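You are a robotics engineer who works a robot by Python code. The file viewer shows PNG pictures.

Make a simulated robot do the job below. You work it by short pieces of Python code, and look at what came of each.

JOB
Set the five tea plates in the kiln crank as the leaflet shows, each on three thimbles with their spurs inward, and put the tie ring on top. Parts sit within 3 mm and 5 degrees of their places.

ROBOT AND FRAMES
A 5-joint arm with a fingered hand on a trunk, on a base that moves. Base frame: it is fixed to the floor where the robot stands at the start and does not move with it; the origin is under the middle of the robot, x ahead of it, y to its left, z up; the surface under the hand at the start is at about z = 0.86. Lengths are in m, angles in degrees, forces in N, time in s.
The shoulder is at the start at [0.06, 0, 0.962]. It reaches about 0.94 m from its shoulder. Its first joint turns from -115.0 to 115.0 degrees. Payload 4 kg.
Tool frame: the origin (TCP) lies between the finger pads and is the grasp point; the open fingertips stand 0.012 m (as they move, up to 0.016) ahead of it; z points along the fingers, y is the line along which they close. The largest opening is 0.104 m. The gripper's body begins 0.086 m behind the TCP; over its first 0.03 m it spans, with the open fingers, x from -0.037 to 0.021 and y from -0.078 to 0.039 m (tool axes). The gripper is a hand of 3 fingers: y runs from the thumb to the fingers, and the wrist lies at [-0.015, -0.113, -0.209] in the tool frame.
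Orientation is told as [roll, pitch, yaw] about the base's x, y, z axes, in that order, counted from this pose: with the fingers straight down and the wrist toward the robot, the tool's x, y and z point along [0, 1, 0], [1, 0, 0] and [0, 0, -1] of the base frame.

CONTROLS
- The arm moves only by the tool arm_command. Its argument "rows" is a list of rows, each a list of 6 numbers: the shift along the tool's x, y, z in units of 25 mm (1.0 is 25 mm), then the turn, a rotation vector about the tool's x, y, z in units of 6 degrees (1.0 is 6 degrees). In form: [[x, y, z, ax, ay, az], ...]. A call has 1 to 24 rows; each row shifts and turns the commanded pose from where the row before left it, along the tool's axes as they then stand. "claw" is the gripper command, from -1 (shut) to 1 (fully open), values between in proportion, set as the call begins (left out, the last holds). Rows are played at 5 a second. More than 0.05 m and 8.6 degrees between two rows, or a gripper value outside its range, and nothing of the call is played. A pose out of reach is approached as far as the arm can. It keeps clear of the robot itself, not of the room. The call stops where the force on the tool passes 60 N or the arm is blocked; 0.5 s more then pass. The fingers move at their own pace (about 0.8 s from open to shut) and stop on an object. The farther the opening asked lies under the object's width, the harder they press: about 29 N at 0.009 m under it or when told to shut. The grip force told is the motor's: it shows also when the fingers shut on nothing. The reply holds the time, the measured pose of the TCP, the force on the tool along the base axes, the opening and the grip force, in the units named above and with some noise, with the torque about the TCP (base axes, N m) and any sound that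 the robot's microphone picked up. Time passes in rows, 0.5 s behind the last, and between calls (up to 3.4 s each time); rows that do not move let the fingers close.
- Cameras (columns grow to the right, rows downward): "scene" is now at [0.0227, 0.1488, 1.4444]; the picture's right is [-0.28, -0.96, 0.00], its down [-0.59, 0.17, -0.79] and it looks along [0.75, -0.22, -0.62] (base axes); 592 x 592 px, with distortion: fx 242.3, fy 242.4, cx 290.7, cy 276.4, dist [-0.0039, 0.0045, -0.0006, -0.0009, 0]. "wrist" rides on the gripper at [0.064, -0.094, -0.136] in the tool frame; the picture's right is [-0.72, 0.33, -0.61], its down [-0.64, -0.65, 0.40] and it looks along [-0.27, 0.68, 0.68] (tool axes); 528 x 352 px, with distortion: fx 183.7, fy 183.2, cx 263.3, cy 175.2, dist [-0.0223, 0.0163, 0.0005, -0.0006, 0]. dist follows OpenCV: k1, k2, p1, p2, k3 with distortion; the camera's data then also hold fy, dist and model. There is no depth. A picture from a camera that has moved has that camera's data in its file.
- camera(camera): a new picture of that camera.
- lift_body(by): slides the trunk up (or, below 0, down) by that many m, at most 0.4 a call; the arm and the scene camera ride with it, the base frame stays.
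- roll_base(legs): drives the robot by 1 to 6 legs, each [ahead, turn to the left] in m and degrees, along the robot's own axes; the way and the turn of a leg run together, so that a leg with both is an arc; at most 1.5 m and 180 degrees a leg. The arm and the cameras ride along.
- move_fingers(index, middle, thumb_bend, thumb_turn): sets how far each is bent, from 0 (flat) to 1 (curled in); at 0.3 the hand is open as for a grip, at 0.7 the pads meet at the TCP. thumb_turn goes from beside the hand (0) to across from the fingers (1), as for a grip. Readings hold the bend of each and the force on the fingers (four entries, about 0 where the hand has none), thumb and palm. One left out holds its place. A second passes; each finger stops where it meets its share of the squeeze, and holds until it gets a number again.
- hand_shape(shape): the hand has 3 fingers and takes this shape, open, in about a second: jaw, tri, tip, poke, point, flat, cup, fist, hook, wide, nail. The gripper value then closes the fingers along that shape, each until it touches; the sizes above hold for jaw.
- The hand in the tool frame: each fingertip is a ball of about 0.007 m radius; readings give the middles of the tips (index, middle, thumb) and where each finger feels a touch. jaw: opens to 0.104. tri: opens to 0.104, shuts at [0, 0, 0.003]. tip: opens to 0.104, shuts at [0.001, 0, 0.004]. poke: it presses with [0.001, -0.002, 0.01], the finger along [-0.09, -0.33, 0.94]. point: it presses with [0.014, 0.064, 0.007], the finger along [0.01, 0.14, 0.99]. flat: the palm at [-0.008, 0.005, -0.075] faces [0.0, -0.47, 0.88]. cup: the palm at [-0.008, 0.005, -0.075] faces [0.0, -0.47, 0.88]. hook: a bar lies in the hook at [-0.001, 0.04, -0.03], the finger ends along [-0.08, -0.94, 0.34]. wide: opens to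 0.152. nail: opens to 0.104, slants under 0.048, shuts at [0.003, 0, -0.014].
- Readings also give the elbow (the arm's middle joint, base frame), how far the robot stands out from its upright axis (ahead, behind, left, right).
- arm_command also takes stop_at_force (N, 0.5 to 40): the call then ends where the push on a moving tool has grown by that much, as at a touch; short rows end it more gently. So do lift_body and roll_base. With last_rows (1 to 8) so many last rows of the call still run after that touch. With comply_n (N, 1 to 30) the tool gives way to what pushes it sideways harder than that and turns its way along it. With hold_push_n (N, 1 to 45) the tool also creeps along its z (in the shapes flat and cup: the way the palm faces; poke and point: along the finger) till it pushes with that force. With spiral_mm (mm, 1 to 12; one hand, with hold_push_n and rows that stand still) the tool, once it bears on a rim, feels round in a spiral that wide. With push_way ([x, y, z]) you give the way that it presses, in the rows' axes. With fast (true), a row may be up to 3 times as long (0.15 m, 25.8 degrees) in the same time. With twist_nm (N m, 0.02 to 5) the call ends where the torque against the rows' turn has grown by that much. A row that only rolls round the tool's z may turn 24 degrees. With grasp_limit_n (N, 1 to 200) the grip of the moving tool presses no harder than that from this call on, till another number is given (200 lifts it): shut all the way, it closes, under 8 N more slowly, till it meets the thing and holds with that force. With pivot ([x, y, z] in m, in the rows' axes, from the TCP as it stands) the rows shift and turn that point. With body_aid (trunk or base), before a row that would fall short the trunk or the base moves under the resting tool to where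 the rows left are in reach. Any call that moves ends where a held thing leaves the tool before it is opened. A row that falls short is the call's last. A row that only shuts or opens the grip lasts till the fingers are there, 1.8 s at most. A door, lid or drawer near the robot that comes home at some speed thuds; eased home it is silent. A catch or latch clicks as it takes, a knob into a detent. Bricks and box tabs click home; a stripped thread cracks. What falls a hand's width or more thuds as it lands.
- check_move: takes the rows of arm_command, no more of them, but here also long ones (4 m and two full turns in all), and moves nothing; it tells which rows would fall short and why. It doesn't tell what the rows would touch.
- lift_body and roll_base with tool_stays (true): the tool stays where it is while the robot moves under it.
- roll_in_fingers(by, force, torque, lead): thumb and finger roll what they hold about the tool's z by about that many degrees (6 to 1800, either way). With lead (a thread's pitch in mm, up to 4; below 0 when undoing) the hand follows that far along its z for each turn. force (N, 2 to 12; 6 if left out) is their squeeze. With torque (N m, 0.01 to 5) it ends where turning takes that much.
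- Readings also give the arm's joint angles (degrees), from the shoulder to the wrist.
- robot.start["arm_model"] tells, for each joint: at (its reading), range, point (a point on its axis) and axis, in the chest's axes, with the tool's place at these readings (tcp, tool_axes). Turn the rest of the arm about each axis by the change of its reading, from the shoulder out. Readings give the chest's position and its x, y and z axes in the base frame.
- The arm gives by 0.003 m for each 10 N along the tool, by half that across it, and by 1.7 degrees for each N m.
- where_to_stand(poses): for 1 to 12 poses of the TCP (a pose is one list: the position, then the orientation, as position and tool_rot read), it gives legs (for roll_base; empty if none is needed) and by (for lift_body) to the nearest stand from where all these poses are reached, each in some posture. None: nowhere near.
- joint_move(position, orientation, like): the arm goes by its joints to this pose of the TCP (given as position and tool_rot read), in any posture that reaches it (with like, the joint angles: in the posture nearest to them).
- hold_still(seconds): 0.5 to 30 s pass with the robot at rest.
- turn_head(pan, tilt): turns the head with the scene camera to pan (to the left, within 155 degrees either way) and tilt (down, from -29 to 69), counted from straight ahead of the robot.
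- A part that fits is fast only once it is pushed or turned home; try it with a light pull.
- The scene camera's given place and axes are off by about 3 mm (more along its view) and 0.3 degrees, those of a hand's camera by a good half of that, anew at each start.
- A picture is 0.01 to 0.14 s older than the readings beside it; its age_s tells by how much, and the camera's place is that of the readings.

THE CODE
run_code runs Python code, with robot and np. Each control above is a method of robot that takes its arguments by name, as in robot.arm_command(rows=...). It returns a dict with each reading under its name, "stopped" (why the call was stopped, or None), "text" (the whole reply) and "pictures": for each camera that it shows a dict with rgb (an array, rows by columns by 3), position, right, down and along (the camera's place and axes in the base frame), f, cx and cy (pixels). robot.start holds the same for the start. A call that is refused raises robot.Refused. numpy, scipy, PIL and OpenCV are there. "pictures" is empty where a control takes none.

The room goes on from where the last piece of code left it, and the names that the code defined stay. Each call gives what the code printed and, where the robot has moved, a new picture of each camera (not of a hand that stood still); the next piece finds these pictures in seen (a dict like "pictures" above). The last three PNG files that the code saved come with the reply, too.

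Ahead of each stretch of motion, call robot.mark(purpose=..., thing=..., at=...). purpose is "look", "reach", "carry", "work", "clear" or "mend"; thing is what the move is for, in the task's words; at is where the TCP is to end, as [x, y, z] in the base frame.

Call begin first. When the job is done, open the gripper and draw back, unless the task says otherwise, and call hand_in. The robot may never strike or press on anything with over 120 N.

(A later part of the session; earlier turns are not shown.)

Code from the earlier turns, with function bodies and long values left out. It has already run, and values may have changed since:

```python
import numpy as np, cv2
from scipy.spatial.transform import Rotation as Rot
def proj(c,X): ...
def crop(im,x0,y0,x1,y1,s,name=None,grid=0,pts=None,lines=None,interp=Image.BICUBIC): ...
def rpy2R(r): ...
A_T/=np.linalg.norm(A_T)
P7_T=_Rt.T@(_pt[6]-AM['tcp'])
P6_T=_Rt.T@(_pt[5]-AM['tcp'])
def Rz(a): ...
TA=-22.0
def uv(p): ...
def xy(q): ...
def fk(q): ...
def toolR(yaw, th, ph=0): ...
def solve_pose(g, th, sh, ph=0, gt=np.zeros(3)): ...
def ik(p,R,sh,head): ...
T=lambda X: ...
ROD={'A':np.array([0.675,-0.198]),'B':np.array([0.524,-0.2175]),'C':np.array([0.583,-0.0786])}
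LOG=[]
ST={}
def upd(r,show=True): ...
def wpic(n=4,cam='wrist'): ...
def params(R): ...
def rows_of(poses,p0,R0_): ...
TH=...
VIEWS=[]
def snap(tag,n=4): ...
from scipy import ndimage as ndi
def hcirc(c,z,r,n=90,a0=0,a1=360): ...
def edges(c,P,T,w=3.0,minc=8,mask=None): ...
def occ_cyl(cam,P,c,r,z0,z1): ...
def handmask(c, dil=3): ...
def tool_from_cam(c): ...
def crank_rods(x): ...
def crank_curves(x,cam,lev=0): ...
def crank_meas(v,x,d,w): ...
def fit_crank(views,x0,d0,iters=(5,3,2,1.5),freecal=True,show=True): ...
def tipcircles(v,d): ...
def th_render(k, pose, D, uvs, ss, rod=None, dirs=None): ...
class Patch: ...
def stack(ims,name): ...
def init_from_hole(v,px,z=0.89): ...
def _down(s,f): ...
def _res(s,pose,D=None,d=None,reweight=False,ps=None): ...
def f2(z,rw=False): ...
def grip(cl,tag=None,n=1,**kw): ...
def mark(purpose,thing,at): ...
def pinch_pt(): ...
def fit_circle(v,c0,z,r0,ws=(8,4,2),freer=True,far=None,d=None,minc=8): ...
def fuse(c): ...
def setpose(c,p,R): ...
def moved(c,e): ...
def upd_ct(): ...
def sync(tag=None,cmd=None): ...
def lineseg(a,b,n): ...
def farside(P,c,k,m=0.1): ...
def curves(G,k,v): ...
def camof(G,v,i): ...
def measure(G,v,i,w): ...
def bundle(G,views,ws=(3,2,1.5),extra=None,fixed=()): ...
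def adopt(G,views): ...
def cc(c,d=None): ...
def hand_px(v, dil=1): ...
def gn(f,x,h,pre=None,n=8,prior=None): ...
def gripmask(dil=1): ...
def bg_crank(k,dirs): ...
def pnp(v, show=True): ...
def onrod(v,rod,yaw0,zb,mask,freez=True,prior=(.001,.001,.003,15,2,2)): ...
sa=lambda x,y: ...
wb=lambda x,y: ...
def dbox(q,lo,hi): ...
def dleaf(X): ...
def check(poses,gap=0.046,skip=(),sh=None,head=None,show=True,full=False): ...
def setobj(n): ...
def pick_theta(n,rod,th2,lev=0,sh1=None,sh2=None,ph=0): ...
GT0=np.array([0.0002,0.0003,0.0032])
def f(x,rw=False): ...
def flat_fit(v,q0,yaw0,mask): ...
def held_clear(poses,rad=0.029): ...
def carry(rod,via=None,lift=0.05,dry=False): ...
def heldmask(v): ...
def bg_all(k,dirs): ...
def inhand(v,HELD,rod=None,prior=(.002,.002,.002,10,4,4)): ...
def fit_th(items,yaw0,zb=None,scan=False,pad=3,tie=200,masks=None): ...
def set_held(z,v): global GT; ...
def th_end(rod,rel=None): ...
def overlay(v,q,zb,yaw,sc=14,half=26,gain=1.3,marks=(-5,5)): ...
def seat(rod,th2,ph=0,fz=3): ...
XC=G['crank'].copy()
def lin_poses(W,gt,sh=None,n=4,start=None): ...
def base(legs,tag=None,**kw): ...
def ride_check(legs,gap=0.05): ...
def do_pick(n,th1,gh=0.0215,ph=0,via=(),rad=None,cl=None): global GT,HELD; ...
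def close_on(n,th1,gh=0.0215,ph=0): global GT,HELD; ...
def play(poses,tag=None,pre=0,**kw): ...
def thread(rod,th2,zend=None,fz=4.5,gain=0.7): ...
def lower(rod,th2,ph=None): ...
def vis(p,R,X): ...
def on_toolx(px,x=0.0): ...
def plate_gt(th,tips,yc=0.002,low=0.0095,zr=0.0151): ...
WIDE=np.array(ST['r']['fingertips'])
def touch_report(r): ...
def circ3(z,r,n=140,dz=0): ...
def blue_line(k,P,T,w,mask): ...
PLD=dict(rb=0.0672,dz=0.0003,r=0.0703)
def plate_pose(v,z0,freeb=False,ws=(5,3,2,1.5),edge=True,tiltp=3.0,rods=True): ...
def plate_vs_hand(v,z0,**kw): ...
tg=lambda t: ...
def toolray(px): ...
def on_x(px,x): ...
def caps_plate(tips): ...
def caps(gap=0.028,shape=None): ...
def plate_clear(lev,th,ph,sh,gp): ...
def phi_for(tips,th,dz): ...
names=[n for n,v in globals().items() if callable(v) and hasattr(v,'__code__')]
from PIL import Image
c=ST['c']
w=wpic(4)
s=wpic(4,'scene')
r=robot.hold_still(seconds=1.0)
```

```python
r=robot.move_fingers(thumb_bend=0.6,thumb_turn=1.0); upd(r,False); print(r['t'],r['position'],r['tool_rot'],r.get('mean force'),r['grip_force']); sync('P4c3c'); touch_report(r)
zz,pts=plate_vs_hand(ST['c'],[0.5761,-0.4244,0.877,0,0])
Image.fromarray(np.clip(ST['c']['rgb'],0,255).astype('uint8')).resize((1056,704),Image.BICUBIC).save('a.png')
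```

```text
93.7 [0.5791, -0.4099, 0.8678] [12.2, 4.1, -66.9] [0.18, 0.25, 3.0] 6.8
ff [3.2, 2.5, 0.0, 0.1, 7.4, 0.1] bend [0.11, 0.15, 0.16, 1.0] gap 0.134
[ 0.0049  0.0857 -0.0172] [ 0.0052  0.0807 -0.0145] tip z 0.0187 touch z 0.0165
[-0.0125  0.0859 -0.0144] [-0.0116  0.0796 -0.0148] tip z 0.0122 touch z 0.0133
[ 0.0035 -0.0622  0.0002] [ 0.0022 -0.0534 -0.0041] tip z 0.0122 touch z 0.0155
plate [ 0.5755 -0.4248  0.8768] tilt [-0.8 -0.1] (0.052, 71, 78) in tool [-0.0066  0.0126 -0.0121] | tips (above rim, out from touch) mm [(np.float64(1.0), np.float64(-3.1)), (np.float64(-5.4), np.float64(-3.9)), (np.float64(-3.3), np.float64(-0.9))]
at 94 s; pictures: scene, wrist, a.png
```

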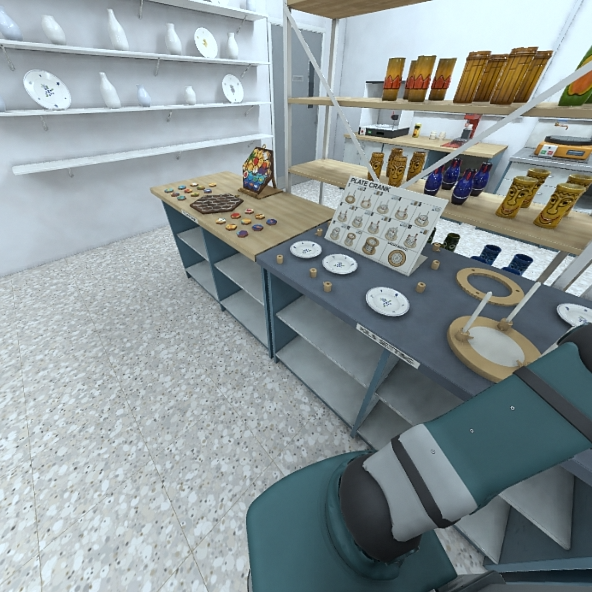

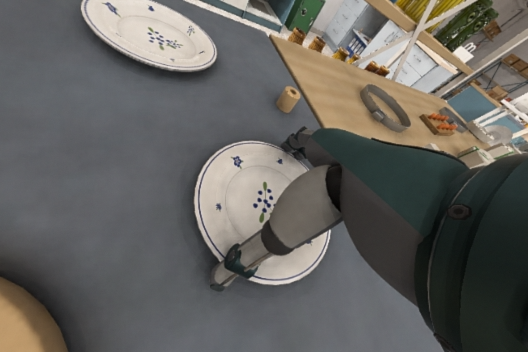

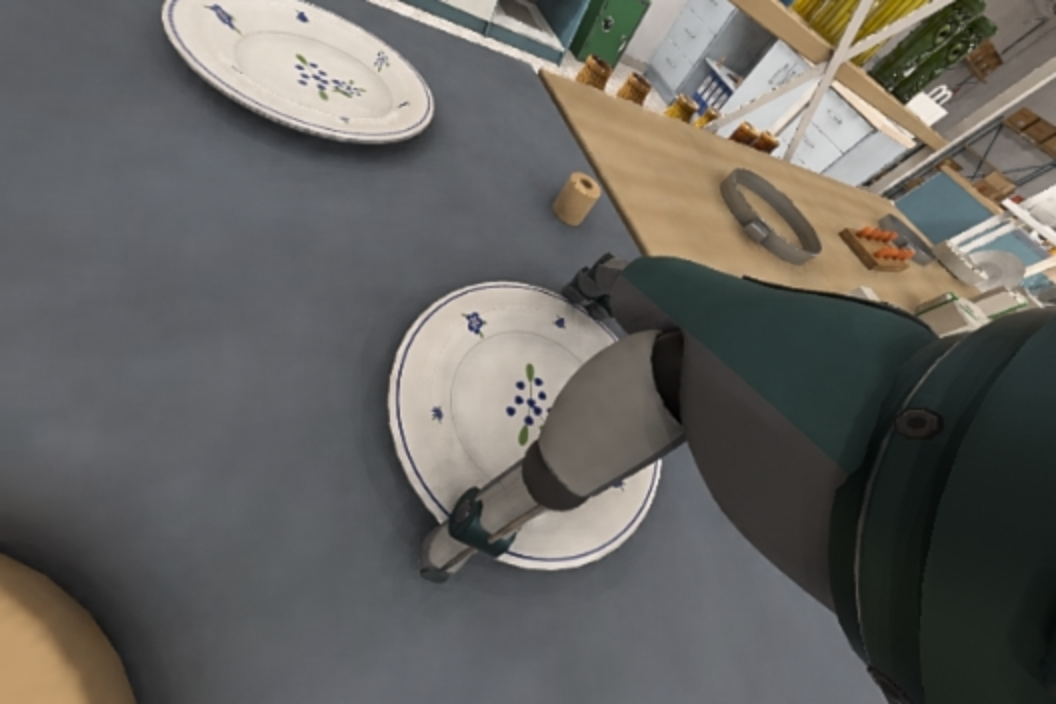

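```python
mark('carry','tea plate 1',np.r_[XC[:2],0.89])
p0,R0=ST['p'].copy(),ST['R'].copy()
poses=[(p0+[0,0,0.003],R0),(p0+[0,0,0.007],R0)]
r=play(poses,'P4l3'); touch_report(r)
zz,pts=plate_vs_hand(ST['c'],[0.5755,-0.4248,0.881,0,0])
Image.fromarray(np.clip(ST['c']['rgb'],0,255).astype('uint8')).resize((1056,704),Image.BICUBIC).save('a.png')
```

```text
t 94.6 F [0.0, 0.5, -0.3] gap 0.1314 4.6  
  err mm [-0.5 -0.3 -1.9] deg [  4.28  -1.16 -22.22]
ff [2.7, 2.1, 0.1, 0.0, 4.3, 0.0] bend [0.12, 0.15, 0.19, 1.0] gap 0.1314
[ 0.0043  0.0856 -0.0167] [ 0.0048  0.08   -0.0149] tip z 0.0172 touch z 0.0164
[-0.0127  0.0839 -0.0126] [-0.012   0.0781 -0.0138] tip z 0.0094 touch z 0.0115
[ 0.0031 -0.061   0.0009] [ 0.0015 -0.0538  0.0038] tip z 0.0207 touch z 0.0165
plate [ 0.569  -0.4223  0.8774] tilt [ 0.4 -1.6] (0.061, 72, 80) in tool [-0.0074  0.012  -0.0088] | tips (above rim, out from touch) mm [(np.float64(0.3), np.float64(-2.3)), (np.float64(-7.1), np.float64(-5.4)), (np.float64(2.7), np.float64(-3.0))]
at 95 s; pictures: scene, wrist, a.png
```

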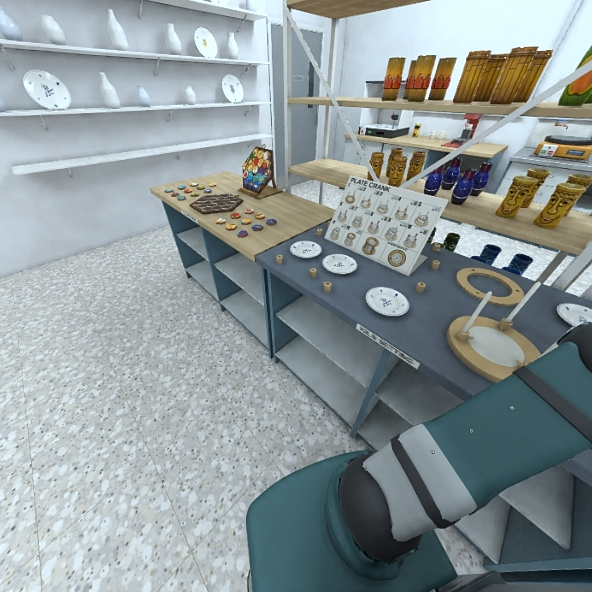

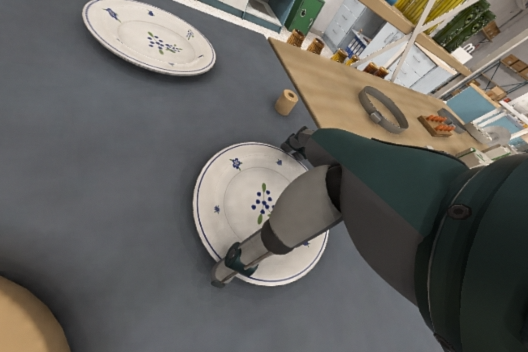

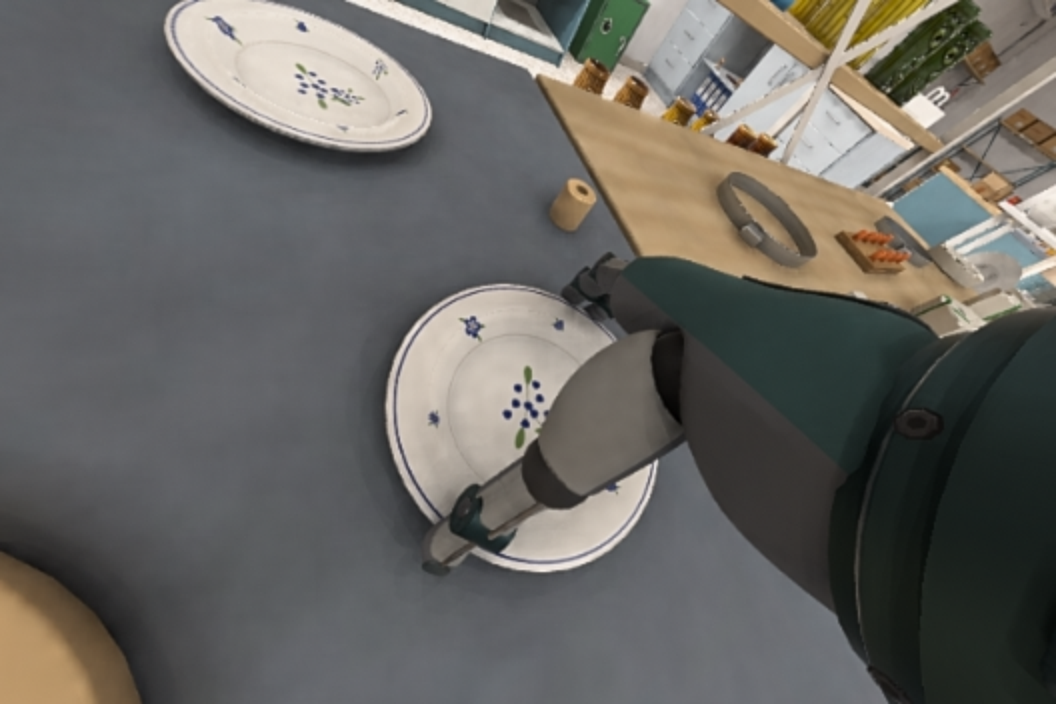

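```python
R0=np.array([[0,1,0],[1,0,0],[0,0,-1.]])
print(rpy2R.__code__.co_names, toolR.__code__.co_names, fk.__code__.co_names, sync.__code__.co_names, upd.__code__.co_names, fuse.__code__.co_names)
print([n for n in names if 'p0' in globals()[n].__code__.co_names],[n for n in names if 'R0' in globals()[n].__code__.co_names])
upd(ST['r'],False); sync('P4l3'); print(ST['r']['position'],ST['r']['tool_rot'],ST['p'],params(ST['R'])); touch_report(ST['r'])
zz,pts=plate_vs_hand(ST['c'],[0.5755,-0.4248,0.878,0,0])
for t in ['P4c3a','P4c3b','P4c3c','P4l3']:
    v=VIEWS[t]; print(t,v['tips'][2])
im=ST['c']['rgb']
stack([np.hstack([np.array(crop(VIEWS[t]['rgb']*1.3,195,215,285,305,6)) for t in ['P4c3a','P4c3c','P4l3']])],'a.png')
```

```text
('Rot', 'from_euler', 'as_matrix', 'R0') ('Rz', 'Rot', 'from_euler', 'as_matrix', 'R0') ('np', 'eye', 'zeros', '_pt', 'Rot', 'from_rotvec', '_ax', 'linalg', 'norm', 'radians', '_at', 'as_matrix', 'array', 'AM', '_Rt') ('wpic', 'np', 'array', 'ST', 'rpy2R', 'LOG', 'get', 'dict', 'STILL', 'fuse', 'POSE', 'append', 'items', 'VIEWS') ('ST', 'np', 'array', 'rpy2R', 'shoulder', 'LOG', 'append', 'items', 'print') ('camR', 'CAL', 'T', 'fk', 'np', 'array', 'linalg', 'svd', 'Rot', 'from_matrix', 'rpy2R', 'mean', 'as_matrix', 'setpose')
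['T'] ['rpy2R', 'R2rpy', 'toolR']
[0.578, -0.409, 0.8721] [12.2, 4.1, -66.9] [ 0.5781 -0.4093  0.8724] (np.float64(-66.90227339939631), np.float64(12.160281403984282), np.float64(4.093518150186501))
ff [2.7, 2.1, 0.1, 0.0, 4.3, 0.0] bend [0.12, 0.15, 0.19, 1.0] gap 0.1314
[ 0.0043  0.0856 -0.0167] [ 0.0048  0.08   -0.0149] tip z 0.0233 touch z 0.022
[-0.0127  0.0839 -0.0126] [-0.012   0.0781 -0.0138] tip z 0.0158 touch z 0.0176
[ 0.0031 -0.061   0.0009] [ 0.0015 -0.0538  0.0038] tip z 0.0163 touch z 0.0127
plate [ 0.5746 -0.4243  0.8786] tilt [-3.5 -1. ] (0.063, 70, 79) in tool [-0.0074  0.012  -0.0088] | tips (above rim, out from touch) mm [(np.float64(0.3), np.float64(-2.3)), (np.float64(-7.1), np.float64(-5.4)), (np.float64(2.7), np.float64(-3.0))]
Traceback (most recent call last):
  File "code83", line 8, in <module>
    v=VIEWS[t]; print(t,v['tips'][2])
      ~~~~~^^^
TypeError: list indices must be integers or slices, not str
at 95 s; pictures: none, as the robot has not moved
```

```python
for k,v in robot.start['arm_model'].items(): print(k,v)
print(type(VIEWS),len(VIEWS),[v['tag'] for v in VIEWS])
VD={v['tag']:v for v in VIEWS}
for r in LOG:
    if 'fingertips' in r and r['t']>70: print(r['t'],r['shape'],r['bend'],r['fingertips'],r['finger forces'],r['grip_force'],r.get('touch'))
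stack([np.hstack([np.array(crop(np.clip(VD[t]['rgb']*1.3,0,255),195,215,285,305,6)) for t in ['P4c3a','P4c3c','P4l3']])],'a.png')
```

```text
at [33.49, 0.66, 0.0, 107.06, 0.0, 35.28, 0.72]
range [[-112.0, 112.0], [-18.0, 155.0], [0.0, 0.0], [2.0, 147.0], [0.0, 0.0], [-115.0, 115.0], [-172.0, 172.0]]
point [[0.06, 0.0, -0.0999], [0.06, 0.0, 0.0001], [0.061, -0.0007, 0.1019], [0.0944, -0.0228, 0.339], [0.1941, -0.0887, 0.34], [0.3856, -0.2155, 0.2666], [0.4208, -0.2387, 0.2107]]
axis [[0.0, 0.0, -1.0], [0.5518, 0.834, 0.0], [0.0, 0.0, 0.0], [0.5518, 0.834, 0.0], [0.0, 0.0, 0.0], [0.5518, 0.834, 0.0], [0.5019, -0.332, -0.7987]]
slides [False, False, False, False, False, False, False]
tcp [0.489, -0.2652, 0.0575]
tool_axes [[0.5601, 0.8284, 0.0076], [0.8284, -0.5602, -0.0001], [0.0042, 0.0064, -1.0]]
<class 'list'> 42 ['start', 'hovT1', 'atT1', 'gripT1', 'overC0', 'onC0', 'pivC0', 'seatC0', 'relC0', 'hovT3', 'atT3', 'gripT3', 'overA', 'pivA', 'seatA', 'seatA', 'relA0', 'preT2', 'hovT2', 'ride', 'atT2', 'gripT2', 'overB', 'pivB', 'pivB', 'seatB', 'relB0', 'preP4', 'hovP4', 'atP4', 'gripP4', 'atP4b', 'gripP4b', 'liftP4', 'rock', 'thumbopen', 'atP4c', 'P4c3a', 'P4c3b', 'P4c3c', 'P4l3', 'P4l3']
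72.9 tip [0.5, 0.93, 0.51, 1.0] [[-0.0007, 0.0324, 0.0047], [-0.0094, -0.0038, -0.0476], [-0.0004, -0.0327, 0.0024]] [0.0, 0.0, 0.0, 0.0, 0.0, 0.0] 0.0 None
73.8 wide [0.15, 0.17, 0.0, 1.0] [[0.0058, 0.0811, -0.0139], [-0.0114, 0.0816, -0.0121], [-0.0012, -0.0824, -0.0134]] [0.0, 0.0, 0.1, 0.0, 0.1, 0.1] 0.1 None
75.6 wide [0.14, 0.16, 0.0, 1.0] [[0.0058, 0.0822, -0.0143], [-0.011, 0.0831, -0.013], [-0.0004, -0.083, -0.0148]] [0.1, 0.1, 0.0, 0.1, 0.0, 0.1] 0.1 None
77.4 wide [0.14, 0.16, 0.0, 1.0] [[0.0058, 0.0822, -0.0143], [-0.011, 0.0831, -0.013], [-0.0004, -0.083, -0.0148]] [0.0, 0.0, 0.0, 0.0, 0.0, 0.1] 0.2 None
78.9 wide [0.18, 0.2, 0.0, 1.0] [[0.0058, 0.0781, -0.0101], [-0.0096, 0.0764, -0.005], [0.0005, -0.0836, -0.0139]] [0.1, 7.0, 0.1, 0.1, 0.1, 0.0] 0.1 [None, [-0.0123, 0.0797, 0.0024], None]
82.5 wide [0.15, 0.16, 0.0, 1.0] [[0.0051, 0.0826, -0.0133], [-0.0109, 0.0843, -0.0146], [0.0002, -0.0839, -0.0158]] [0.0, 0.1, 0.1, 0.0, 0.0, 0.0] 0.0 None
83.1 wide [0.15, 0.16, 0.0, 1.0] [[0.0051, 0.0826, -0.0133], [-0.0109, 0.0843, -0.0146], [0.0002, -0.0839, -0.0158]] [0.1, 0.0, 0.1, 0.0, 0.0, 0.0] 0.0 None
84.4 fingers [0.11, 0.15, 0.17, 1.0] [[0.0061, 0.086, -0.0169], [-0.011, 0.0851, -0.014], [-0.0095, -0.0683, -0.0027]] [4.1, 2.1, 0.1, 0.0, 14.6, 0.0] 10.2 [[0.006, 0.08, -0.0162], [-0.0106, 0.0795, -0.0176], [-0.01, -0.0603, -0.0056]]
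86.1 fingers [0.13, 0.16, 0.32, 1.0] [[0.0054, 0.0829, -0.0147], [-0.0103, 0.0832, -0.0142], [-0.0156, -0.0497, 0.0021]] [3.1, 1.2, 0.1, 0.1, 4.9, 0.0] 4.5 [[0.0069, 0.078, -0.0152], [-0.0112, 0.0778, -0.0178], [-0.018, -0.0489, 0.0077]]
87.8 fingers [0.14, 0.16, 0.33, 1.0] [[0.0055, 0.083, -0.014], [-0.012, 0.0827, -0.0139], [-0.0158, -0.0483, 0.0019]] [2.5, 1.0, 0.0, 0.0, 4.7, 0.0] 4.3 [[0.0059, 0.0772, -0.0159], [-0.0109, 0.0774, -0.0171], [-0.0172, -0.0453, 0.0079]]
89.1 fingers [0.14, 0.16, 0.19, 1.0] [[0.0062, 0.0821, -0.0138], [-0.012, 0.0827, -0.0139], [-0.0074, -0.0712, -0.0035]] [0.1, 0.1, 0.0, 0.1, 0.0, 0.0] 0.0 None
90.6 fingers [0.14, 0.16, 0.14, 0.92] [[0.0062, 0.0831, -0.0149], [-0.012, 0.0827, -0.0139], [0.0102, -0.0744, -0.0045]] [0.1, 0.0, 0.0, 0.1, 0.1, 0.2] 0.4 None
91.8 fingers [0.11, 0.15, 0.22, 0.95] [[0.006, 0.0861, -0.0169], [-0.0114, 0.0848, -0.0137], [0.005, -0.0624, 0.0017]] [2.8, 1.8, 0.0, 0.1, 5.1, 0.0] 4.9 [[0.0059, 0.0803, -0.0149], [-0.011, 0.0792, -0.0157], [0.0038, -0.0547, -0.0034]]
92.8 fingers [0.11, 0.15, 0.22, 0.94] [[0.006, 0.0861, -0.0169], [-0.0121, 0.0842, -0.0146], [0.0073, -0.0624, 0.0003]] [3.0, 1.9, 0.1, 0.1, 5.2, 0.0] 5.0 [[0.0062, 0.0797, -0.0156], [-0.0113, 0.0791, -0.015], [0.0049, -0.0548, -0.004]]
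93.7 fingers [0.11, 0.15, 0.16, 1.0] [[0.0049, 0.0857, -0.0172], [-0.0125, 0.0859, -0.0144], [0.0035, -0.0622, 0.0002]] [3.2, 2.5, 0.0, 0.1, 7.4, 0.1] 6.8 [[0.0052, 0.0807, -0.0145], [-0.0116, 0.0796, -0.0148], [0.0022, -0.0534, -0.0041]]
94.6 fingers [0.12, 0.15, 0.19, 1.0] [[0.0043, 0.0856, -0.0167], [-0.0127, 0.0839, -0.0126], [0.0031, -0.061, 0.0009]] [2.7, 2.1, 0.1, 0.0, 4.3, 0.0] 4.6 [[0.0048, 0.08, -0.0149], [-0.012, 0.0781, -0.0138], [0.0015, -0.0538, 0.0038]]
94.6 fingers [0.12, 0.15, 0.19, 1.0] [[0.0043, 0.0856, -0.0167], [-0.0127, 0.0839, -0.0126], [0.0031, -0.061, 0.0009]] [2.7, 2.1, 0.1, 0.0, 4.3, 0.0] 4.6 [[0.0048, 0.08, -0.0149], [-0.012, 0.0781, -0.0138], [0.0015, -0.0538, 0.0038]]
at 95 s; pictures: a.png
```

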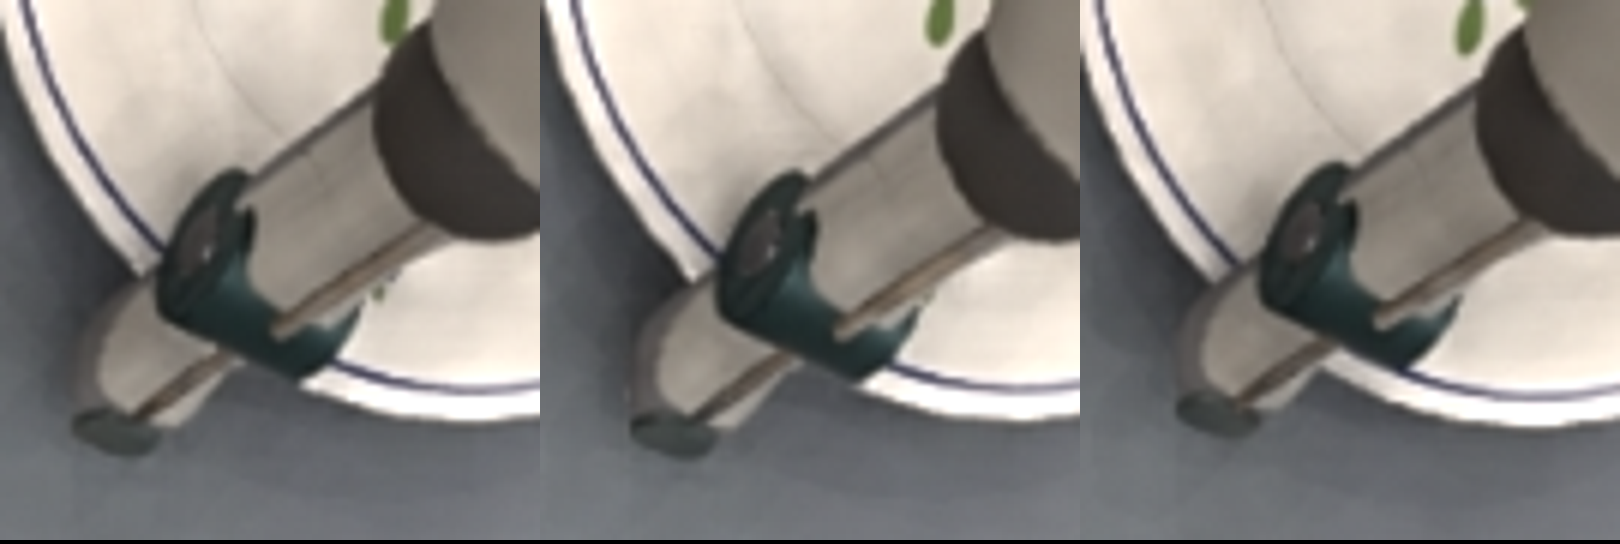

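```python
AM_=robot.start['arm_model']
print('A_T',A_T,'P6',P6_T,'P7',P7_T, ik(ST['p'],ST['R'],ST['sh'],ST['head']))
# thumb splay from picture
for t,px in (('P4c3a',(195+258/6,215+270/6)),('P4c3c',(195+(815-540)/6,215+268/6)),('P4l3',(195+(1360-1080)/6,215+258/6))):
    v=VD[t]; J=on_x(np.array(px),0.002); tp=np.array(v['tips'][2]); d=tp-J; print(t,J,tp,'len',np.linalg.norm(d).round(4),'splay',np.degrees(np.arctan2(-d[1],d[2])).round(1))
# foot radius from rocking
for t in ('atP4c','liftP4','rock','P4l3'):
    v=VD[t]; z,_=plate_vs_hand(v,{'atP4c':[0.5744,-0.4208,0.876,0,0],'liftP4':[0.574,-0.42,0.884,-11,-5],'rock':[0.574,-0.42,0.880,-5,-2],'P4l3':[0.5746,-0.4243,0.8786,-3.5,-1]}[t],tiltp=30)
print(uv(ST['sh']),ST['head'],uv([0.5746,-0.4243]))
```

```text
A_T [0.     0.6018 0.7986] P6 [-0.0152 -0.1135 -0.2092] P7 [-0.0151 -0.0714 -0.1533] {'q': array([89.7157, 38.1467,  0.    , 78.3737,  0.    , 28.7337, 21.73  ]), 'elbow': array([ 0.2688, -0.087 ,  1.2063]), 'wrist': array([ 0.4852, -0.3415,  1.0813]), 'off': np.float64(-0.06647594072726319)}
Traceback (most recent call last):
  File "code85", line 6, in <module>
    v=VD[t]; J=on_x(np.array(px),0.002); tp=np.array(v['tips'][2]); d=tp-J; print(t,J,tp,'len',np.linalg.norm(d).round(4),'splay',np.degrees(np.arctan2(-d[1],d[2])).round(1))
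                                                                                                                                                         ~^^^
IndexError: index 1 is out of bounds for axis 0 with size 1
at 95 s; pictures: none, as the robot has not moved
```

```python
for t,px in (('P4c3a',(195+258/6,215+270/6)),('P4c3c',(195+(815-540)/6,215+268/6)),('P4l3',(195+(1360-1080)/6,215+258/6))):
    v=VD[t]; J=np.ravel(on_x(np.array(px),0.002)); tp=np.array(v['tips'][2]); d=tp-J; print(t,J,tp,'len',np.linalg.norm(d).round(4),'splay',np.degrees(np.arctan2(-d[1],d[2])).round(1))
for t in ('atP4c','liftP4','rock','P4l3'):
    v=VD[t]; z,_=plate_vs_hand(v,{'atP4c':[0.5744,-0.4208,0.876,0,0],'liftP4':[0.574,-0.42,0.884,-11,-5],'rock':[0.574,-0.42,0.880,-5,-2],'P4l3':[0.5746,-0.4243,0.8786,-3.5,-1]}[t],tiltp=30)
print(uv(ST['sh']),ST['head'],uv([0.5746,-0.4243]))
for r in LOG:
    if 'fingertips' in r and r['t']<30: print(r['t'],r['shape'],r['bend'],r['fingertips'],r['finger_gap'])
```

```text
P4c3a [ 0.002  -0.0524 -0.0149] [ 0.005  -0.0624  0.0017] len 0.0196 splay 31.0
P4c3c [ 0.002  -0.0525 -0.0187] [ 0.0035 -0.0622  0.0002] len 0.0212 splay 27.2
P4l3 [ 0.002  -0.0514 -0.0188] [ 0.0031 -0.061   0.0009] len 0.022 splay 26.0
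plate [ 0.5744 -0.4208  0.876 ] tilt [-0.2 -0.1] (0.049, 74, 80) in tool [-0.0052  0.0071 -0.0126] | tips (above rim, out from touch) mm [(np.float64(-0.6), np.float64(-0.4)), (np.float64(-5.4), np.float64(-1.5)), (np.float64(1.0), np.float64(6.0))]
plate [ 0.5736 -0.4203  0.8844] tilt [-12.2  -3.7] (0.056, 69, 81) in tool [-0.0073  0.0117 -0.0051] | tips (above rim, out from touch) mm [(np.float64(-4.1), np.float64(-4.5)), (np.float64(-9.0), np.float64(-5.8)), (np.float64(5.3), np.float64(-15.1))]
plate [ 0.5752 -0.4231  0.8789] tilt [-3.7 -1.1] (0.061, 64, 78) in tool [-0.0077  0.011  -0.0044] | tips (above rim, out from touch) mm [(np.float64(-5.0), np.float64(-3.6)), (np.float64(-8.9), np.float64(-5.4)), (np.float64(6.3), np.float64(-17.5))]
plate [ 0.5746 -0.4243  0.8786] tilt [-3.5 -1. ] (0.063, 71, 79) in tool [-0.0074  0.012  -0.0088] | tips (above rim, out from touch) mm [(np.float64(0.3), np.float64(-2.3)), (np.float64(-7.1), np.float64(-5.4)), (np.float64(2.7), np.float64(-3.0))]
[0.07   0.1308] 40.1 [ 0.6917 -0.1782]
0.9 tip [0.31, 0.9, 0.3, 0.97] [[-0.0007, 0.0576, 0.0034], [-0.0089, -0.0033, -0.0436], [0.0004, -0.0587, 0.0023]] 0.1033
3.6 tip [0.5, 0.93, 0.52, 1.0] [[-0.0001, 0.0316, 0.0037], [-0.0089, -0.0046, -0.0465], [-0.0003, -0.0326, 0.0024]] 0.0461
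5.1 tip [0.5, 0.93, 0.52, 1.0] [[-0.0001, 0.0316, 0.0037], [-0.0089, -0.0046, -0.0465], [-0.0003, -0.0326, 0.0024]] 0.0461
6.8 tip [0.61, 0.96, 0.62, 1.0] [[0.001, 0.0196, 0.0039], [-0.0083, -0.0036, -0.0522], [0.0005, -0.018, 0.0031]] 0.0227
9.8 tip [0.61, 0.98, 0.62, 1.0] [[-0.0007, 0.0178, 0.0036], [-0.0095, -0.0031, -0.0554], [0.0005, -0.018, 0.0031]] 0.0216
12.4 tip [0.61, 0.98, 0.62, 1.0] [[-0.0007, 0.0178, 0.0036], [-0.0095, -0.0031, -0.0554], [0.0005, -0.018, 0.0031]] 0.0215
15.1 tip [0.61, 0.98, 0.62, 1.0] [[-0.0007, 0.0178, 0.0036], [-0.0089, -0.0049, -0.0542], [-0.0014, -0.0172, 0.0034]] 0.021
16.9 tip [0.6, 0.98, 0.62, 1.0] [[-0.0007, 0.0178, 0.0036], [-0.0089, -0.0049, -0.0542], [0.0001, -0.018, 0.0026]] 0.0204
18.4 tip [0.61, 0.98, 0.62, 1.0] [[-0.0007, 0.0178, 0.0036], [-0.0089, -0.0049, -0.0542], [-0.0001, -0.0192, 0.0034]] 0.0201
19.8 tip [0.5, 0.93, 0.51, 1.0] [[-0.0002, 0.0324, 0.0042], [-0.009, -0.0043, -0.0468], [0.0005, -0.0331, 0.0034]] 0.0496
23.1 tip [0.5, 0.93, 0.52, 1.0] [[-0.0002, 0.0324, 0.0042], [-0.009, -0.0043, -0.0468], [0.0005, -0.0331, 0.0034]] 0.0497
24.4 tip [0.5, 0.93, 0.52, 1.0] [[-0.0002, 0.0324, 0.0042], [-0.009, -0.0043, -0.0468], [0.0005, -0.0331, 0.0034]] 0.0497
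26.1 tip [0.62, 0.95, 0.61, 1.0] [[0.0003, 0.0164, 0.0041], [-0.0082, -0.0048, -0.0512], [-0.0004, -0.0204, 0.0031]] 0.0186
29.3 tip [0.62, 0.98, 0.63, 1.0] [[0.0003, 0.0164, 0.0041], [-0.0085, -0.0025, -0.0555], [-0.0001, -0.0201, 0.0039]] 0.0165
at 95 s; pictures: none, as the robot has not moved
```

```python
ims=[]
for t,z0 in (('atP4c',[0.5744,-0.4208,0.876,0,0]),('hovP4',[0.576,-0.4112,0.876,0,0]),('preP4',[0.576,-0.4112,0.876,0,0])):
    v=VD[t]; z=plate_pose(v,z0)[0]; k=cc(v); g=v['rgb'].mean(2); hm=handmask(v,4)
    best=[]
    for r_ in np.arange(0.036,0.05,0.0003):
        for dz in np.arange(-0.014,-0.002,0.0003):
            s=[]
            for d in (-0.0012,0,0.0012):
                P=proj(k,hcirc(z[:2],z[2]+dz,r_+d,120)[0]); s.append(ndi.map_coordinates(g,[P[:,1],P[:,0]],order=1))
                if d==0: ok=~hm[np.clip(P[:,1].round().astype(int),0,351),np.clip(P[:,0].round().astype(int),0,527)]
            if ok.sum()>20: best.append((np.clip((s[0]+s[2])/2-s[1],-6,10)[ok].mean(),r_,dz,ok.sum()))
    best.sort(reverse=True); print(t,z[:3],np.round(best[:3],4))
    c=proj(k,[z[:3]])[0].round().astype(int)
    ims.append(np.array(crop(np.clip((v['rgb']-120)*2.2,0,255),c[0]-80,c[1]-80,c[0]+80,c[1]+80,4)))
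stack([np.hstack(ims)],'a.png')
v=VD['atP4c']; stack([np.array(crop(np.clip(v['rgb']*1.2,0,255),70,0,230,80,10))],'b.png')
```

```text
atP4c [ 0.5744 -0.4208  0.876 ] [[ 7.3819  0.0429 -0.0092 59.    ]
 [ 7.36    0.0429 -0.0089 58.    ]
 [ 7.1625  0.0429 -0.0095 59.    ]]
hovP4 [ 0.5762 -0.4111  0.8757] [[ 6.8978  0.0429 -0.0092 66.    ]
 [ 6.8568  0.0429 -0.0089 66.    ]
 [ 6.8396  0.0432 -0.0092 66.    ]]
preP4 [ 0.5765 -0.4115  0.8755] [[  2.5704   0.0426  -0.0089 120.    ]
 [  2.5631   0.0426  -0.0092 120.    ]
 [  2.5052   0.0426  -0.0095 120.    ]]
at 95 s; pictures: a.png, b.png
```

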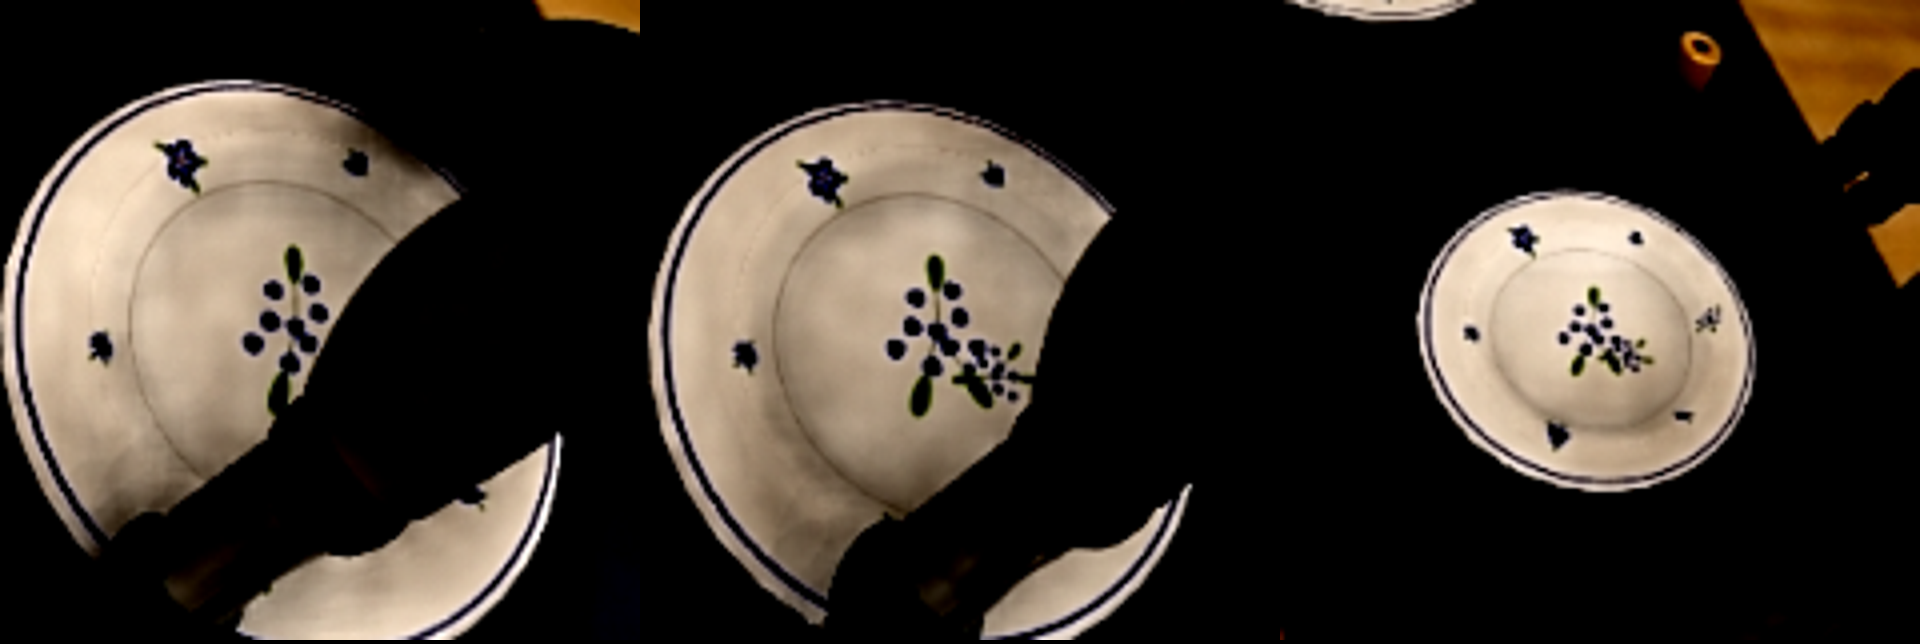

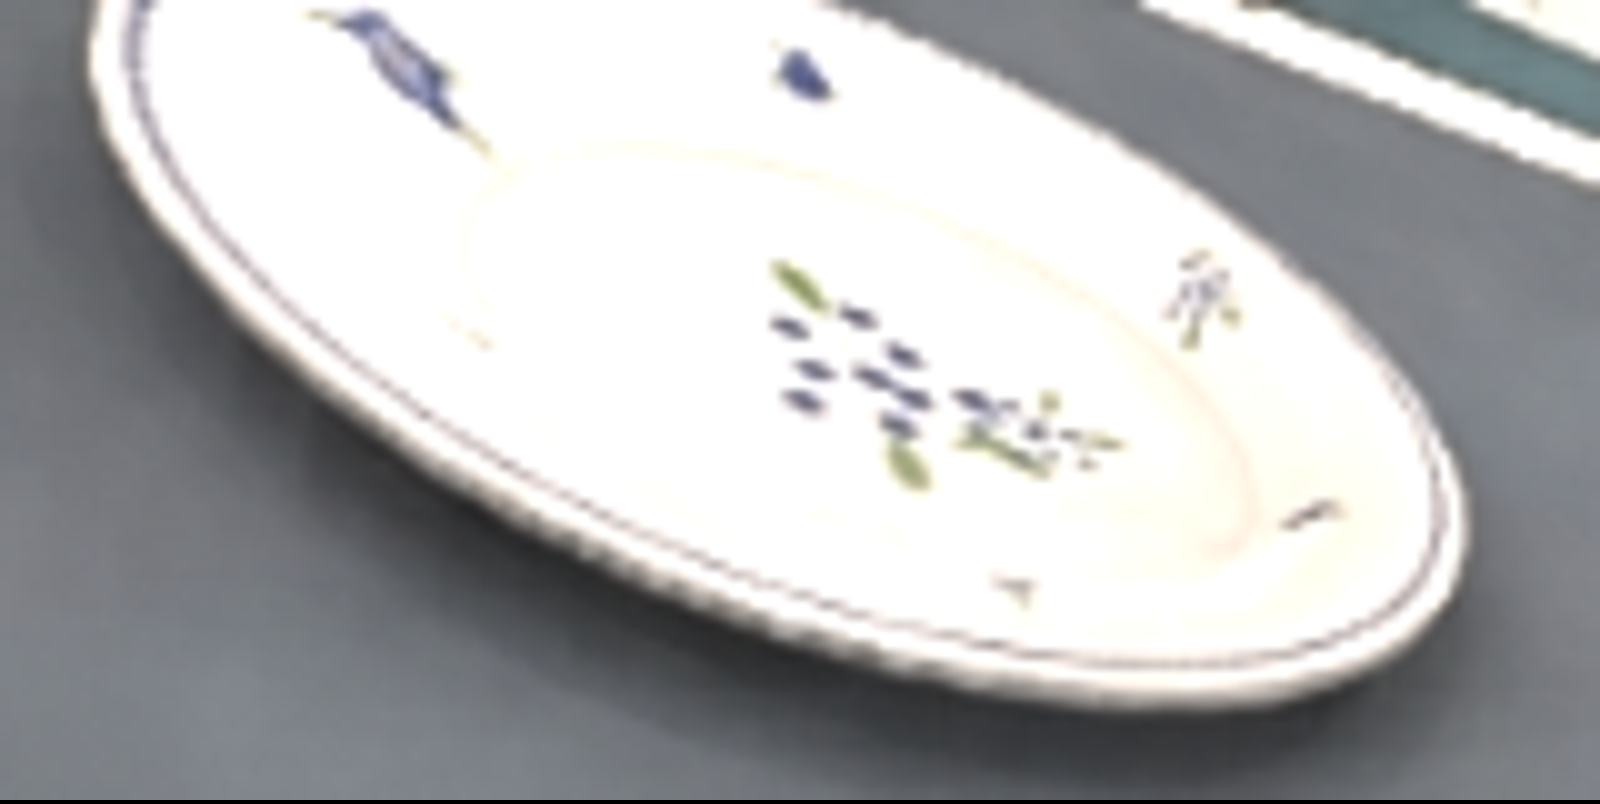

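```python
def Rloc(beta,rho): return toolR(0,0,37.0-beta)@Rot.from_rotvec(A_T*rho,degrees=True).as_matrix()
def pose_br(g,beta,rho,gt,sh=None):
    sh=ST['sh'] if sh is None else sh; g=np.array(g,float); L=Rloc(beta,rho); w=L@(P6_T-gt); d=g[:2]-sh[:2]
    az=np.degrees(np.arctan2(d[1],d[0])+np.arcsin(w[1]/np.hypot(*d))); R=Rz(az)@L
    return g-R@gt,R,az
def br_of(R):
    A=R@A_T; az=np.degrees(np.arctan2(A[1],A[0])); beta=np.degrees(np.arctan2(np.hypot(A[0],A[1]),-A[2]))
    return az,beta
def state_br(gt,p=None,R=None,sh=None):
    p=ST['p'] if p is None else p; R=ST['R'] if R is None else R; sh=ST['sh'] if sh is None else sh
    w=p+R@P6_T-sh; az=np.degrees(np.arctan2(w[1],w[0])); L=Rz(-az)@R; A=L@A_T; beta=np.degrees(np.arctan2(A[0],-A[2]))
    rho=Rot.from_matrix(Rloc(beta,0).T@L).as_rotvec(degrees=True)@A_T
    return np.r_[p+R@gt,beta,rho]
def br_th(th,ph):
    L=toolR(0,th,ph); A=L@A_T; az=np.degrees(np.arctan2(A[1],A[0])); L=Rz(-az)@L; A=L@A_T; beta=np.degrees(np.arctan2(A[0],-A[2]))
    return beta,Rot.from_matrix(Rloc(beta,0).T@L).as_rotvec(degrees=True)@A_T
def plan2(W,gt,rad=0.03,wmax=40,acc=0.45,start=None,sh=None):
    """W rows: x,y,z,beta,rho,vmax ; corners rounded; returns poses at 5 Hz"""
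    s0=state_br(gt) if start is None else np.array(start,float); P=np.array([s0]+[w[:5] for w in W],float); V=[w[5] for w in W]
    sc=np.array([1,1,1,.003,.003]); L=np.linalg.norm(np.diff(P,axis=0)*sc,axis=1); rads=np.broadcast_to(rad,(max(len(W)-1,1),)); X=[P[0]]; VV=[V[0]]
    def seg(a,b,v):
        for t in np.linspace(0,1,max(3,int(np.linalg.norm((b-a)*sc)/0.002)+2))[1:]: X.append(a+(b-a)*t); VV.append(v)
    for i in range(len(W)):
        if i<len(W)-1:
            r_=min(rads[i],0.5*L[i],0.5*L[i+1]); a=P[i+1]+(P[i]-P[i+1])*r_/L[i]; b_=P[i+1]+(P[i+2]-P[i+1])*r_/L[i+1]; seg(X[-1],a,V[i])
            for t in np.linspace(0,1,15)[1:]: X.append((1-t)**2*a+2*t*(1-t)*P[i+1]+t*t*b_); VV.append(V[i]+(V[i+1]-V[i])*t)
        else: seg(X[-1],P[-1],V[i])
    X=np.array(X); VV=np.array(VV); PR=[pose_br(x[:3],x[3],x[4],gt,sh)[:2] for x in X]
    dp=np.array([max(np.linalg.norm(a[0]-b_[0]),np.linalg.norm(a[0]+a[1]@gt-b_[0]-b_[1]@gt)) for a,b_ in zip(PR[:-1],PR[1:])]); da=np.array([np.degrees(Rot.from_matrix(a[1].T@b_[1]).magnitude()) for a,b_ in zip(PR[:-1],PR[1:])])
    ds=np.maximum(np.hypot(dp,da*0.004),1e-7); vm=ds/np.maximum(np.maximum(dp/VV[1:],da/wmax),1e-7); vm=np.minimum(vm,0.35); v=np.r_[0,np.minimum(vm[:-1],vm[1:]),0]
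    for i in range(1,len(v)): v[i]=min(v[i],np.sqrt(v[i-1]**2+2*acc*ds[i-1]))
    for i in range(len(v)-2,-1,-1): v[i]=min(v[i],np.sqrt(v[i+1]**2+2*acc*ds[i]))
    t_=np.r_[0,np.cumsum(2*ds/np.maximum(v[:-1]+v[1:],1e-4))]; n=max(1,int(np.ceil(t_[-1]/0.2-0.05))); ts=np.linspace(0,t_[-1],n+1)[1:]
    Y=np.array([np.interp(ts,t_,X[:,j]) for j in range(5)]).T
    return [pose_br(y[:3],y[3],y[4],gt,sh)[:2] for y in Y]
def cm(poses,start=None):
    p_,R_=(ST['p'],ST['R']) if start is None else start
    k=max(1,int(np.ceil(len(poses)/24))); sub=poses[::-1][::k][::-1]
    r=robot.check_move(rows=rows_of(sub,p_,R_)); print(r['text'][:400]); return r
print(state_br(np.zeros(3)),br_th(12.2,4.1))
GPF=np.array([-0.0066,0.0126,-0.0121])
s=state_br(GPF); E4=xy([0.461,-0.185])
drag=plan2([[s[0],s[1],s[2]-0.0035,s[3],s[4],0.03],[*E4,s[2]-0.0035,s[3],s[4],0.11]],GPF,rad=0.002)
ST['ptips']=np.array(ST['r']['fingertips']); print(len(drag),check(drag,0.15,skip=('P4',))); ST['ptips']=None
def rim_pose(c,beta,rho,rp=0.058,out=0.0,dz=0.0,sh=None,zm=-0.0042):
    """pinch point for a level plate with centre c (blue-line height); returns target point g, and pose"""
    gt=np.array([-0.001,0,0.0035]); g=np.array(c,float).copy()
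    for i in range(5):
        p,R,az=pose_br(g,beta,rho,gt,sh); up=-R[:,1]; zd=R[:,2]; a0=np.arctan2(zd[1],zd[0]); lat=np.arcsin(np.clip(-R[2,0],-1,1))
        off=np.clip(np.arcsin(np.clip(np.sin(-lat)/np.sin(np.radians(15)),-1,1)),-0.25,0.25); a=a0+off
        g=np.array(c)+np.r_[-rp*np.cos(a),-rp*np.sin(a),zm]
    return g-out*zd+[0,0,dz],gt,np.degrees(a)-TA,np.degrees(a0)-TA
for beta in (30,35,40):
  for out in (0,0.035):
    g,gt,a,a0=rim_pose(np.r_[E4,0.876],beta,170,out=out); p,R,az=pose_br(g,beta,170,gt); k=ik(p,R,ST['sh'],ST['head'])
    print(beta,out,uv(g),round(a,1),round(a0,1),'gamma',np.degrees(np.arccos(-R[2,2])).round(1),'lat',np.degrees(np.arcsin(R[2,0])).round(1),k['q'].round(0),k['off'].round(2))
g,gt,a,a0=rim_pose(np.r_[E4,0.876],35,170,out=0.035)
far=plan2([[*E4,0.95,35,30,0.2],[*g[:2],0.93,35,150,0.2],[*g,35,170,0.1]],gt); cm(far)
```

```text
[ 0.5781 -0.4093  0.8724 34.746  21.73  ] (np.float64(34.75158031673571), np.float64(21.703956777324628))
12 rows; joint margins [  9.  28.  24.  87. 150.] | clear: table 4(ftip@0) rodB 44(cam@4) crank 66(ttip@2) T4 77(ftip@0) sB 87(ttip@4)
12 (np.float64(0.004317273740552463), np.float64(9.312803808787407))
30 0 [ 0.4064 -0.1656] -19.6 -33.9 gamma 66.7 lat 5.0 [103.  -0.   0. 140.   0.  11. 170.] 0.0
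30 0.035 [ 0.3797 -0.1476] -19.6 -33.9 gamma 66.7 lat 5.0 [103.  -8.   0. 144.   0.  14. 170.] 0.0
35 0 [ 0.4064 -0.1654] -19.8 -34.1 gamma 71.7 lat 5.7 [103.  -1.   0. 143.   0.   3. 170.] 0.0
35 0.035 [ 0.3789 -0.1468] -19.8 -34.1 gamma 71.7 lat 5.7 [103.  -8.   0. 148.   0.   5. 170.] 0.0
40 0 [ 0.4065 -0.1653] -19.9 -34.2 gamma 76.7 lat 6.4 [102.  -0.   0. 146.   0.  -6. 170.] 0.0
40 0.035 [ 0.3783 -0.1461] -19.9 -34.2 gamma 76.7 lat 6.4 [103.  -7.   0. 152.   0.  -4. 170.] 0.0
would fall short: row 13 (row 13: joint 3 at its end (1 is at the shoulder); short by 0.014 m and 5.0 degrees; the last pose is in reach with the trunk moved by -0.05 m; with body_aid the robot looks for a place from which the rows are in reach)
fingertips at the last pose, as now bent (base frame): [[0.259, -0.25, 0.809], [0.275, -0.242, 0.807], [0.307, -0.292, 0.941]]
at 95 s; pictures: scene, wrist
```

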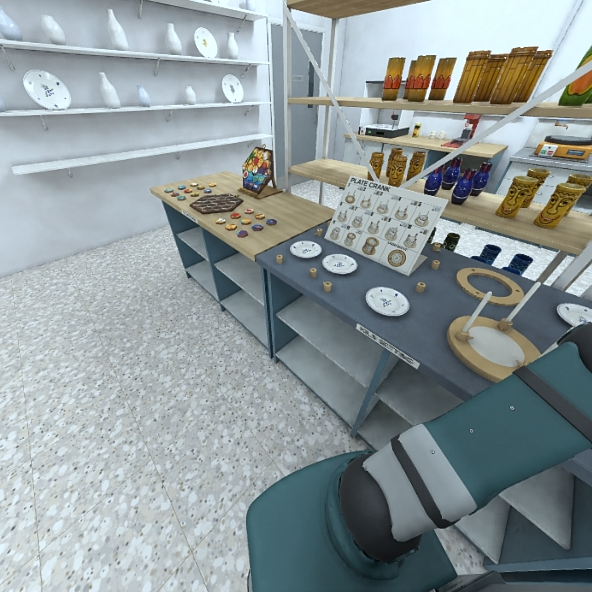

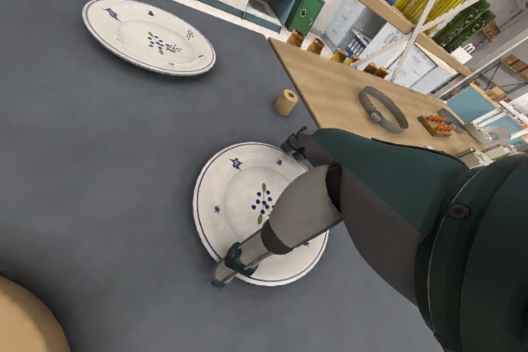

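```python
np.set_printoptions(suppress=True,precision=4,linewidth=200)
for lift in (0,0.2,0.3,0.38):
    sh=ST['sh']+[0,0,lift]; print('lift',lift)
    for nm,c,beta,out in (('standoff',np.r_[E4,0.876],35,0.03),('pinch',np.r_[E4,0.876],35,0),('pinch44',np.r_[E4,0.885],44,0),('mid',np.r_[xy([0.54,-0.15]),1.0],44,0),('over',np.r_[XC[:2],1.085],44,0),('L0',np.r_[XC[:2],0.905],35,0),('L2',np.r_[XC[:2],0.965],44,0),('L4',np.r_[XC[:2],1.025],44,0)):
        g,gt,a,a0=rim_pose(c,beta,170,out=out,sh=sh); p,R,az=pose_br(g,beta,170,gt,sh); k=ik(p,R,sh,ST['head']); print('  ',nm,round(a,1),k['q'][[0,1,3,5]].round(0) if k else None)
    for nm,q,z,th in (('M1',TH['M1'][:2],0.882,-10),('L1',TH['L1'][:2],0.882,10),('Btop',ROD['B'],1.09,-10),('B1',ROD['B'],0.935,35),('A1',ROD['A'],0.935,35)):
        p,R,yw,al=solve_pose(np.r_[q,z],th,sh,0,GT0); k=ik(p,R,sh,ST['head']); print('  ',nm,k['q'][[0,1,3,5]].round(0) if k else None)
```

```text
lift 0
   standoff -19.8 [103.  -7. 147.   4.]
   pinch -19.8 [103.  -1. 143.   3.]
   pinch44 -20.0 [102.  -1. 148. -11.]
   mid -11.8 [ 94.  -9. 133.  13.]
   over 12.3 [ 70. -15. 123.  28.]
   L0 12.5 [ 70.   2. 134.   9.]
   L2 12.3 [ 70.  -6. 136.   6.]
   L4 12.3 [ 70. -12. 130.  17.]
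   M1 [47. 35. 82. 25.]
   L1 [ 5. 57. 43. 42.]
   Btop [78.  1. 95. 46.]
   B1 [ 82.   2. 128.   1.]
   A1 [ 71.  19. 106.   6.]
lift 0.2
   standoff -19.8 [103.  37. 146. -38.]
   pinch -19.8 [103.  40. 141. -36.]
   pinch44 -20.0 [102.  44. 143. -51.]
   mid -11.8 [ 94.  21. 141. -26.]
   over 12.3 [ 70.   5. 141. -10.]
   L0 12.5 [ 70.  35. 135. -26.]
   L2 12.3 [ 70.  28. 141. -33.]
   L4 12.3 [ 70.  16. 142. -22.]
   M1 [47. 53. 85.  3.]
   L1 [ 5. 72. 48. 22.]
   Btop [ 78.  10. 117.  14.]
   B1 [ 82.  32. 132. -33.]
   A1 [ 71.  42. 109. -20.]
lift 0.3
   standoff -19.8 [103.  59. 137. -51.]
   pinch -19.8 [103.  60. 131. -46.]
   pinch44 -20.0 [102.  64. 133. -61.]
   mid -11.8 [ 94.  41. 137. -42.]
   over 12.3 [ 70.  24. 142. -29.]
   L0 12.5 [ 70.  54. 128. -37.]
   L2 12.3 [ 70.  48. 135. -47.]
   L4 12.3 [ 70.  36. 139. -39.]
   M1 [47. 66. 79. -4.]
   L1 [ 5. 87. 36. 20.]
   Btop [ 78.  22. 122.  -2.]
   B1 [ 82.  50. 126. -46.]
   A1 [ 71.  56. 104. -29.]
lift 0.38
   standoff -19.8 [103.  74. 126. -55.]
   pinch -19.8 [103.  75. 121. -50.]
   pinch44 -20.0 [102.  79. 121. -64.]
   mid -11.8 [ 94.  57. 130. -51.]
   over 12.3 [ 70.  40. 138. -42.]
   L0 12.5 [ 70.  69. 118. -42.]
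   L2 12.3 [ 70.  63. 126. -54.]
   L4 12.3 [ 70.  52. 133. -49.]
   M1 [47. 78. 71. -7.]
   L1 None
   Btop [ 78.  33. 122. -13.]
   B1 [ 82.  64. 118. -52.]
   A1 [ 71.  68.  96. -34.]
at 95 s; pictures: none, as the robot has not moved
```

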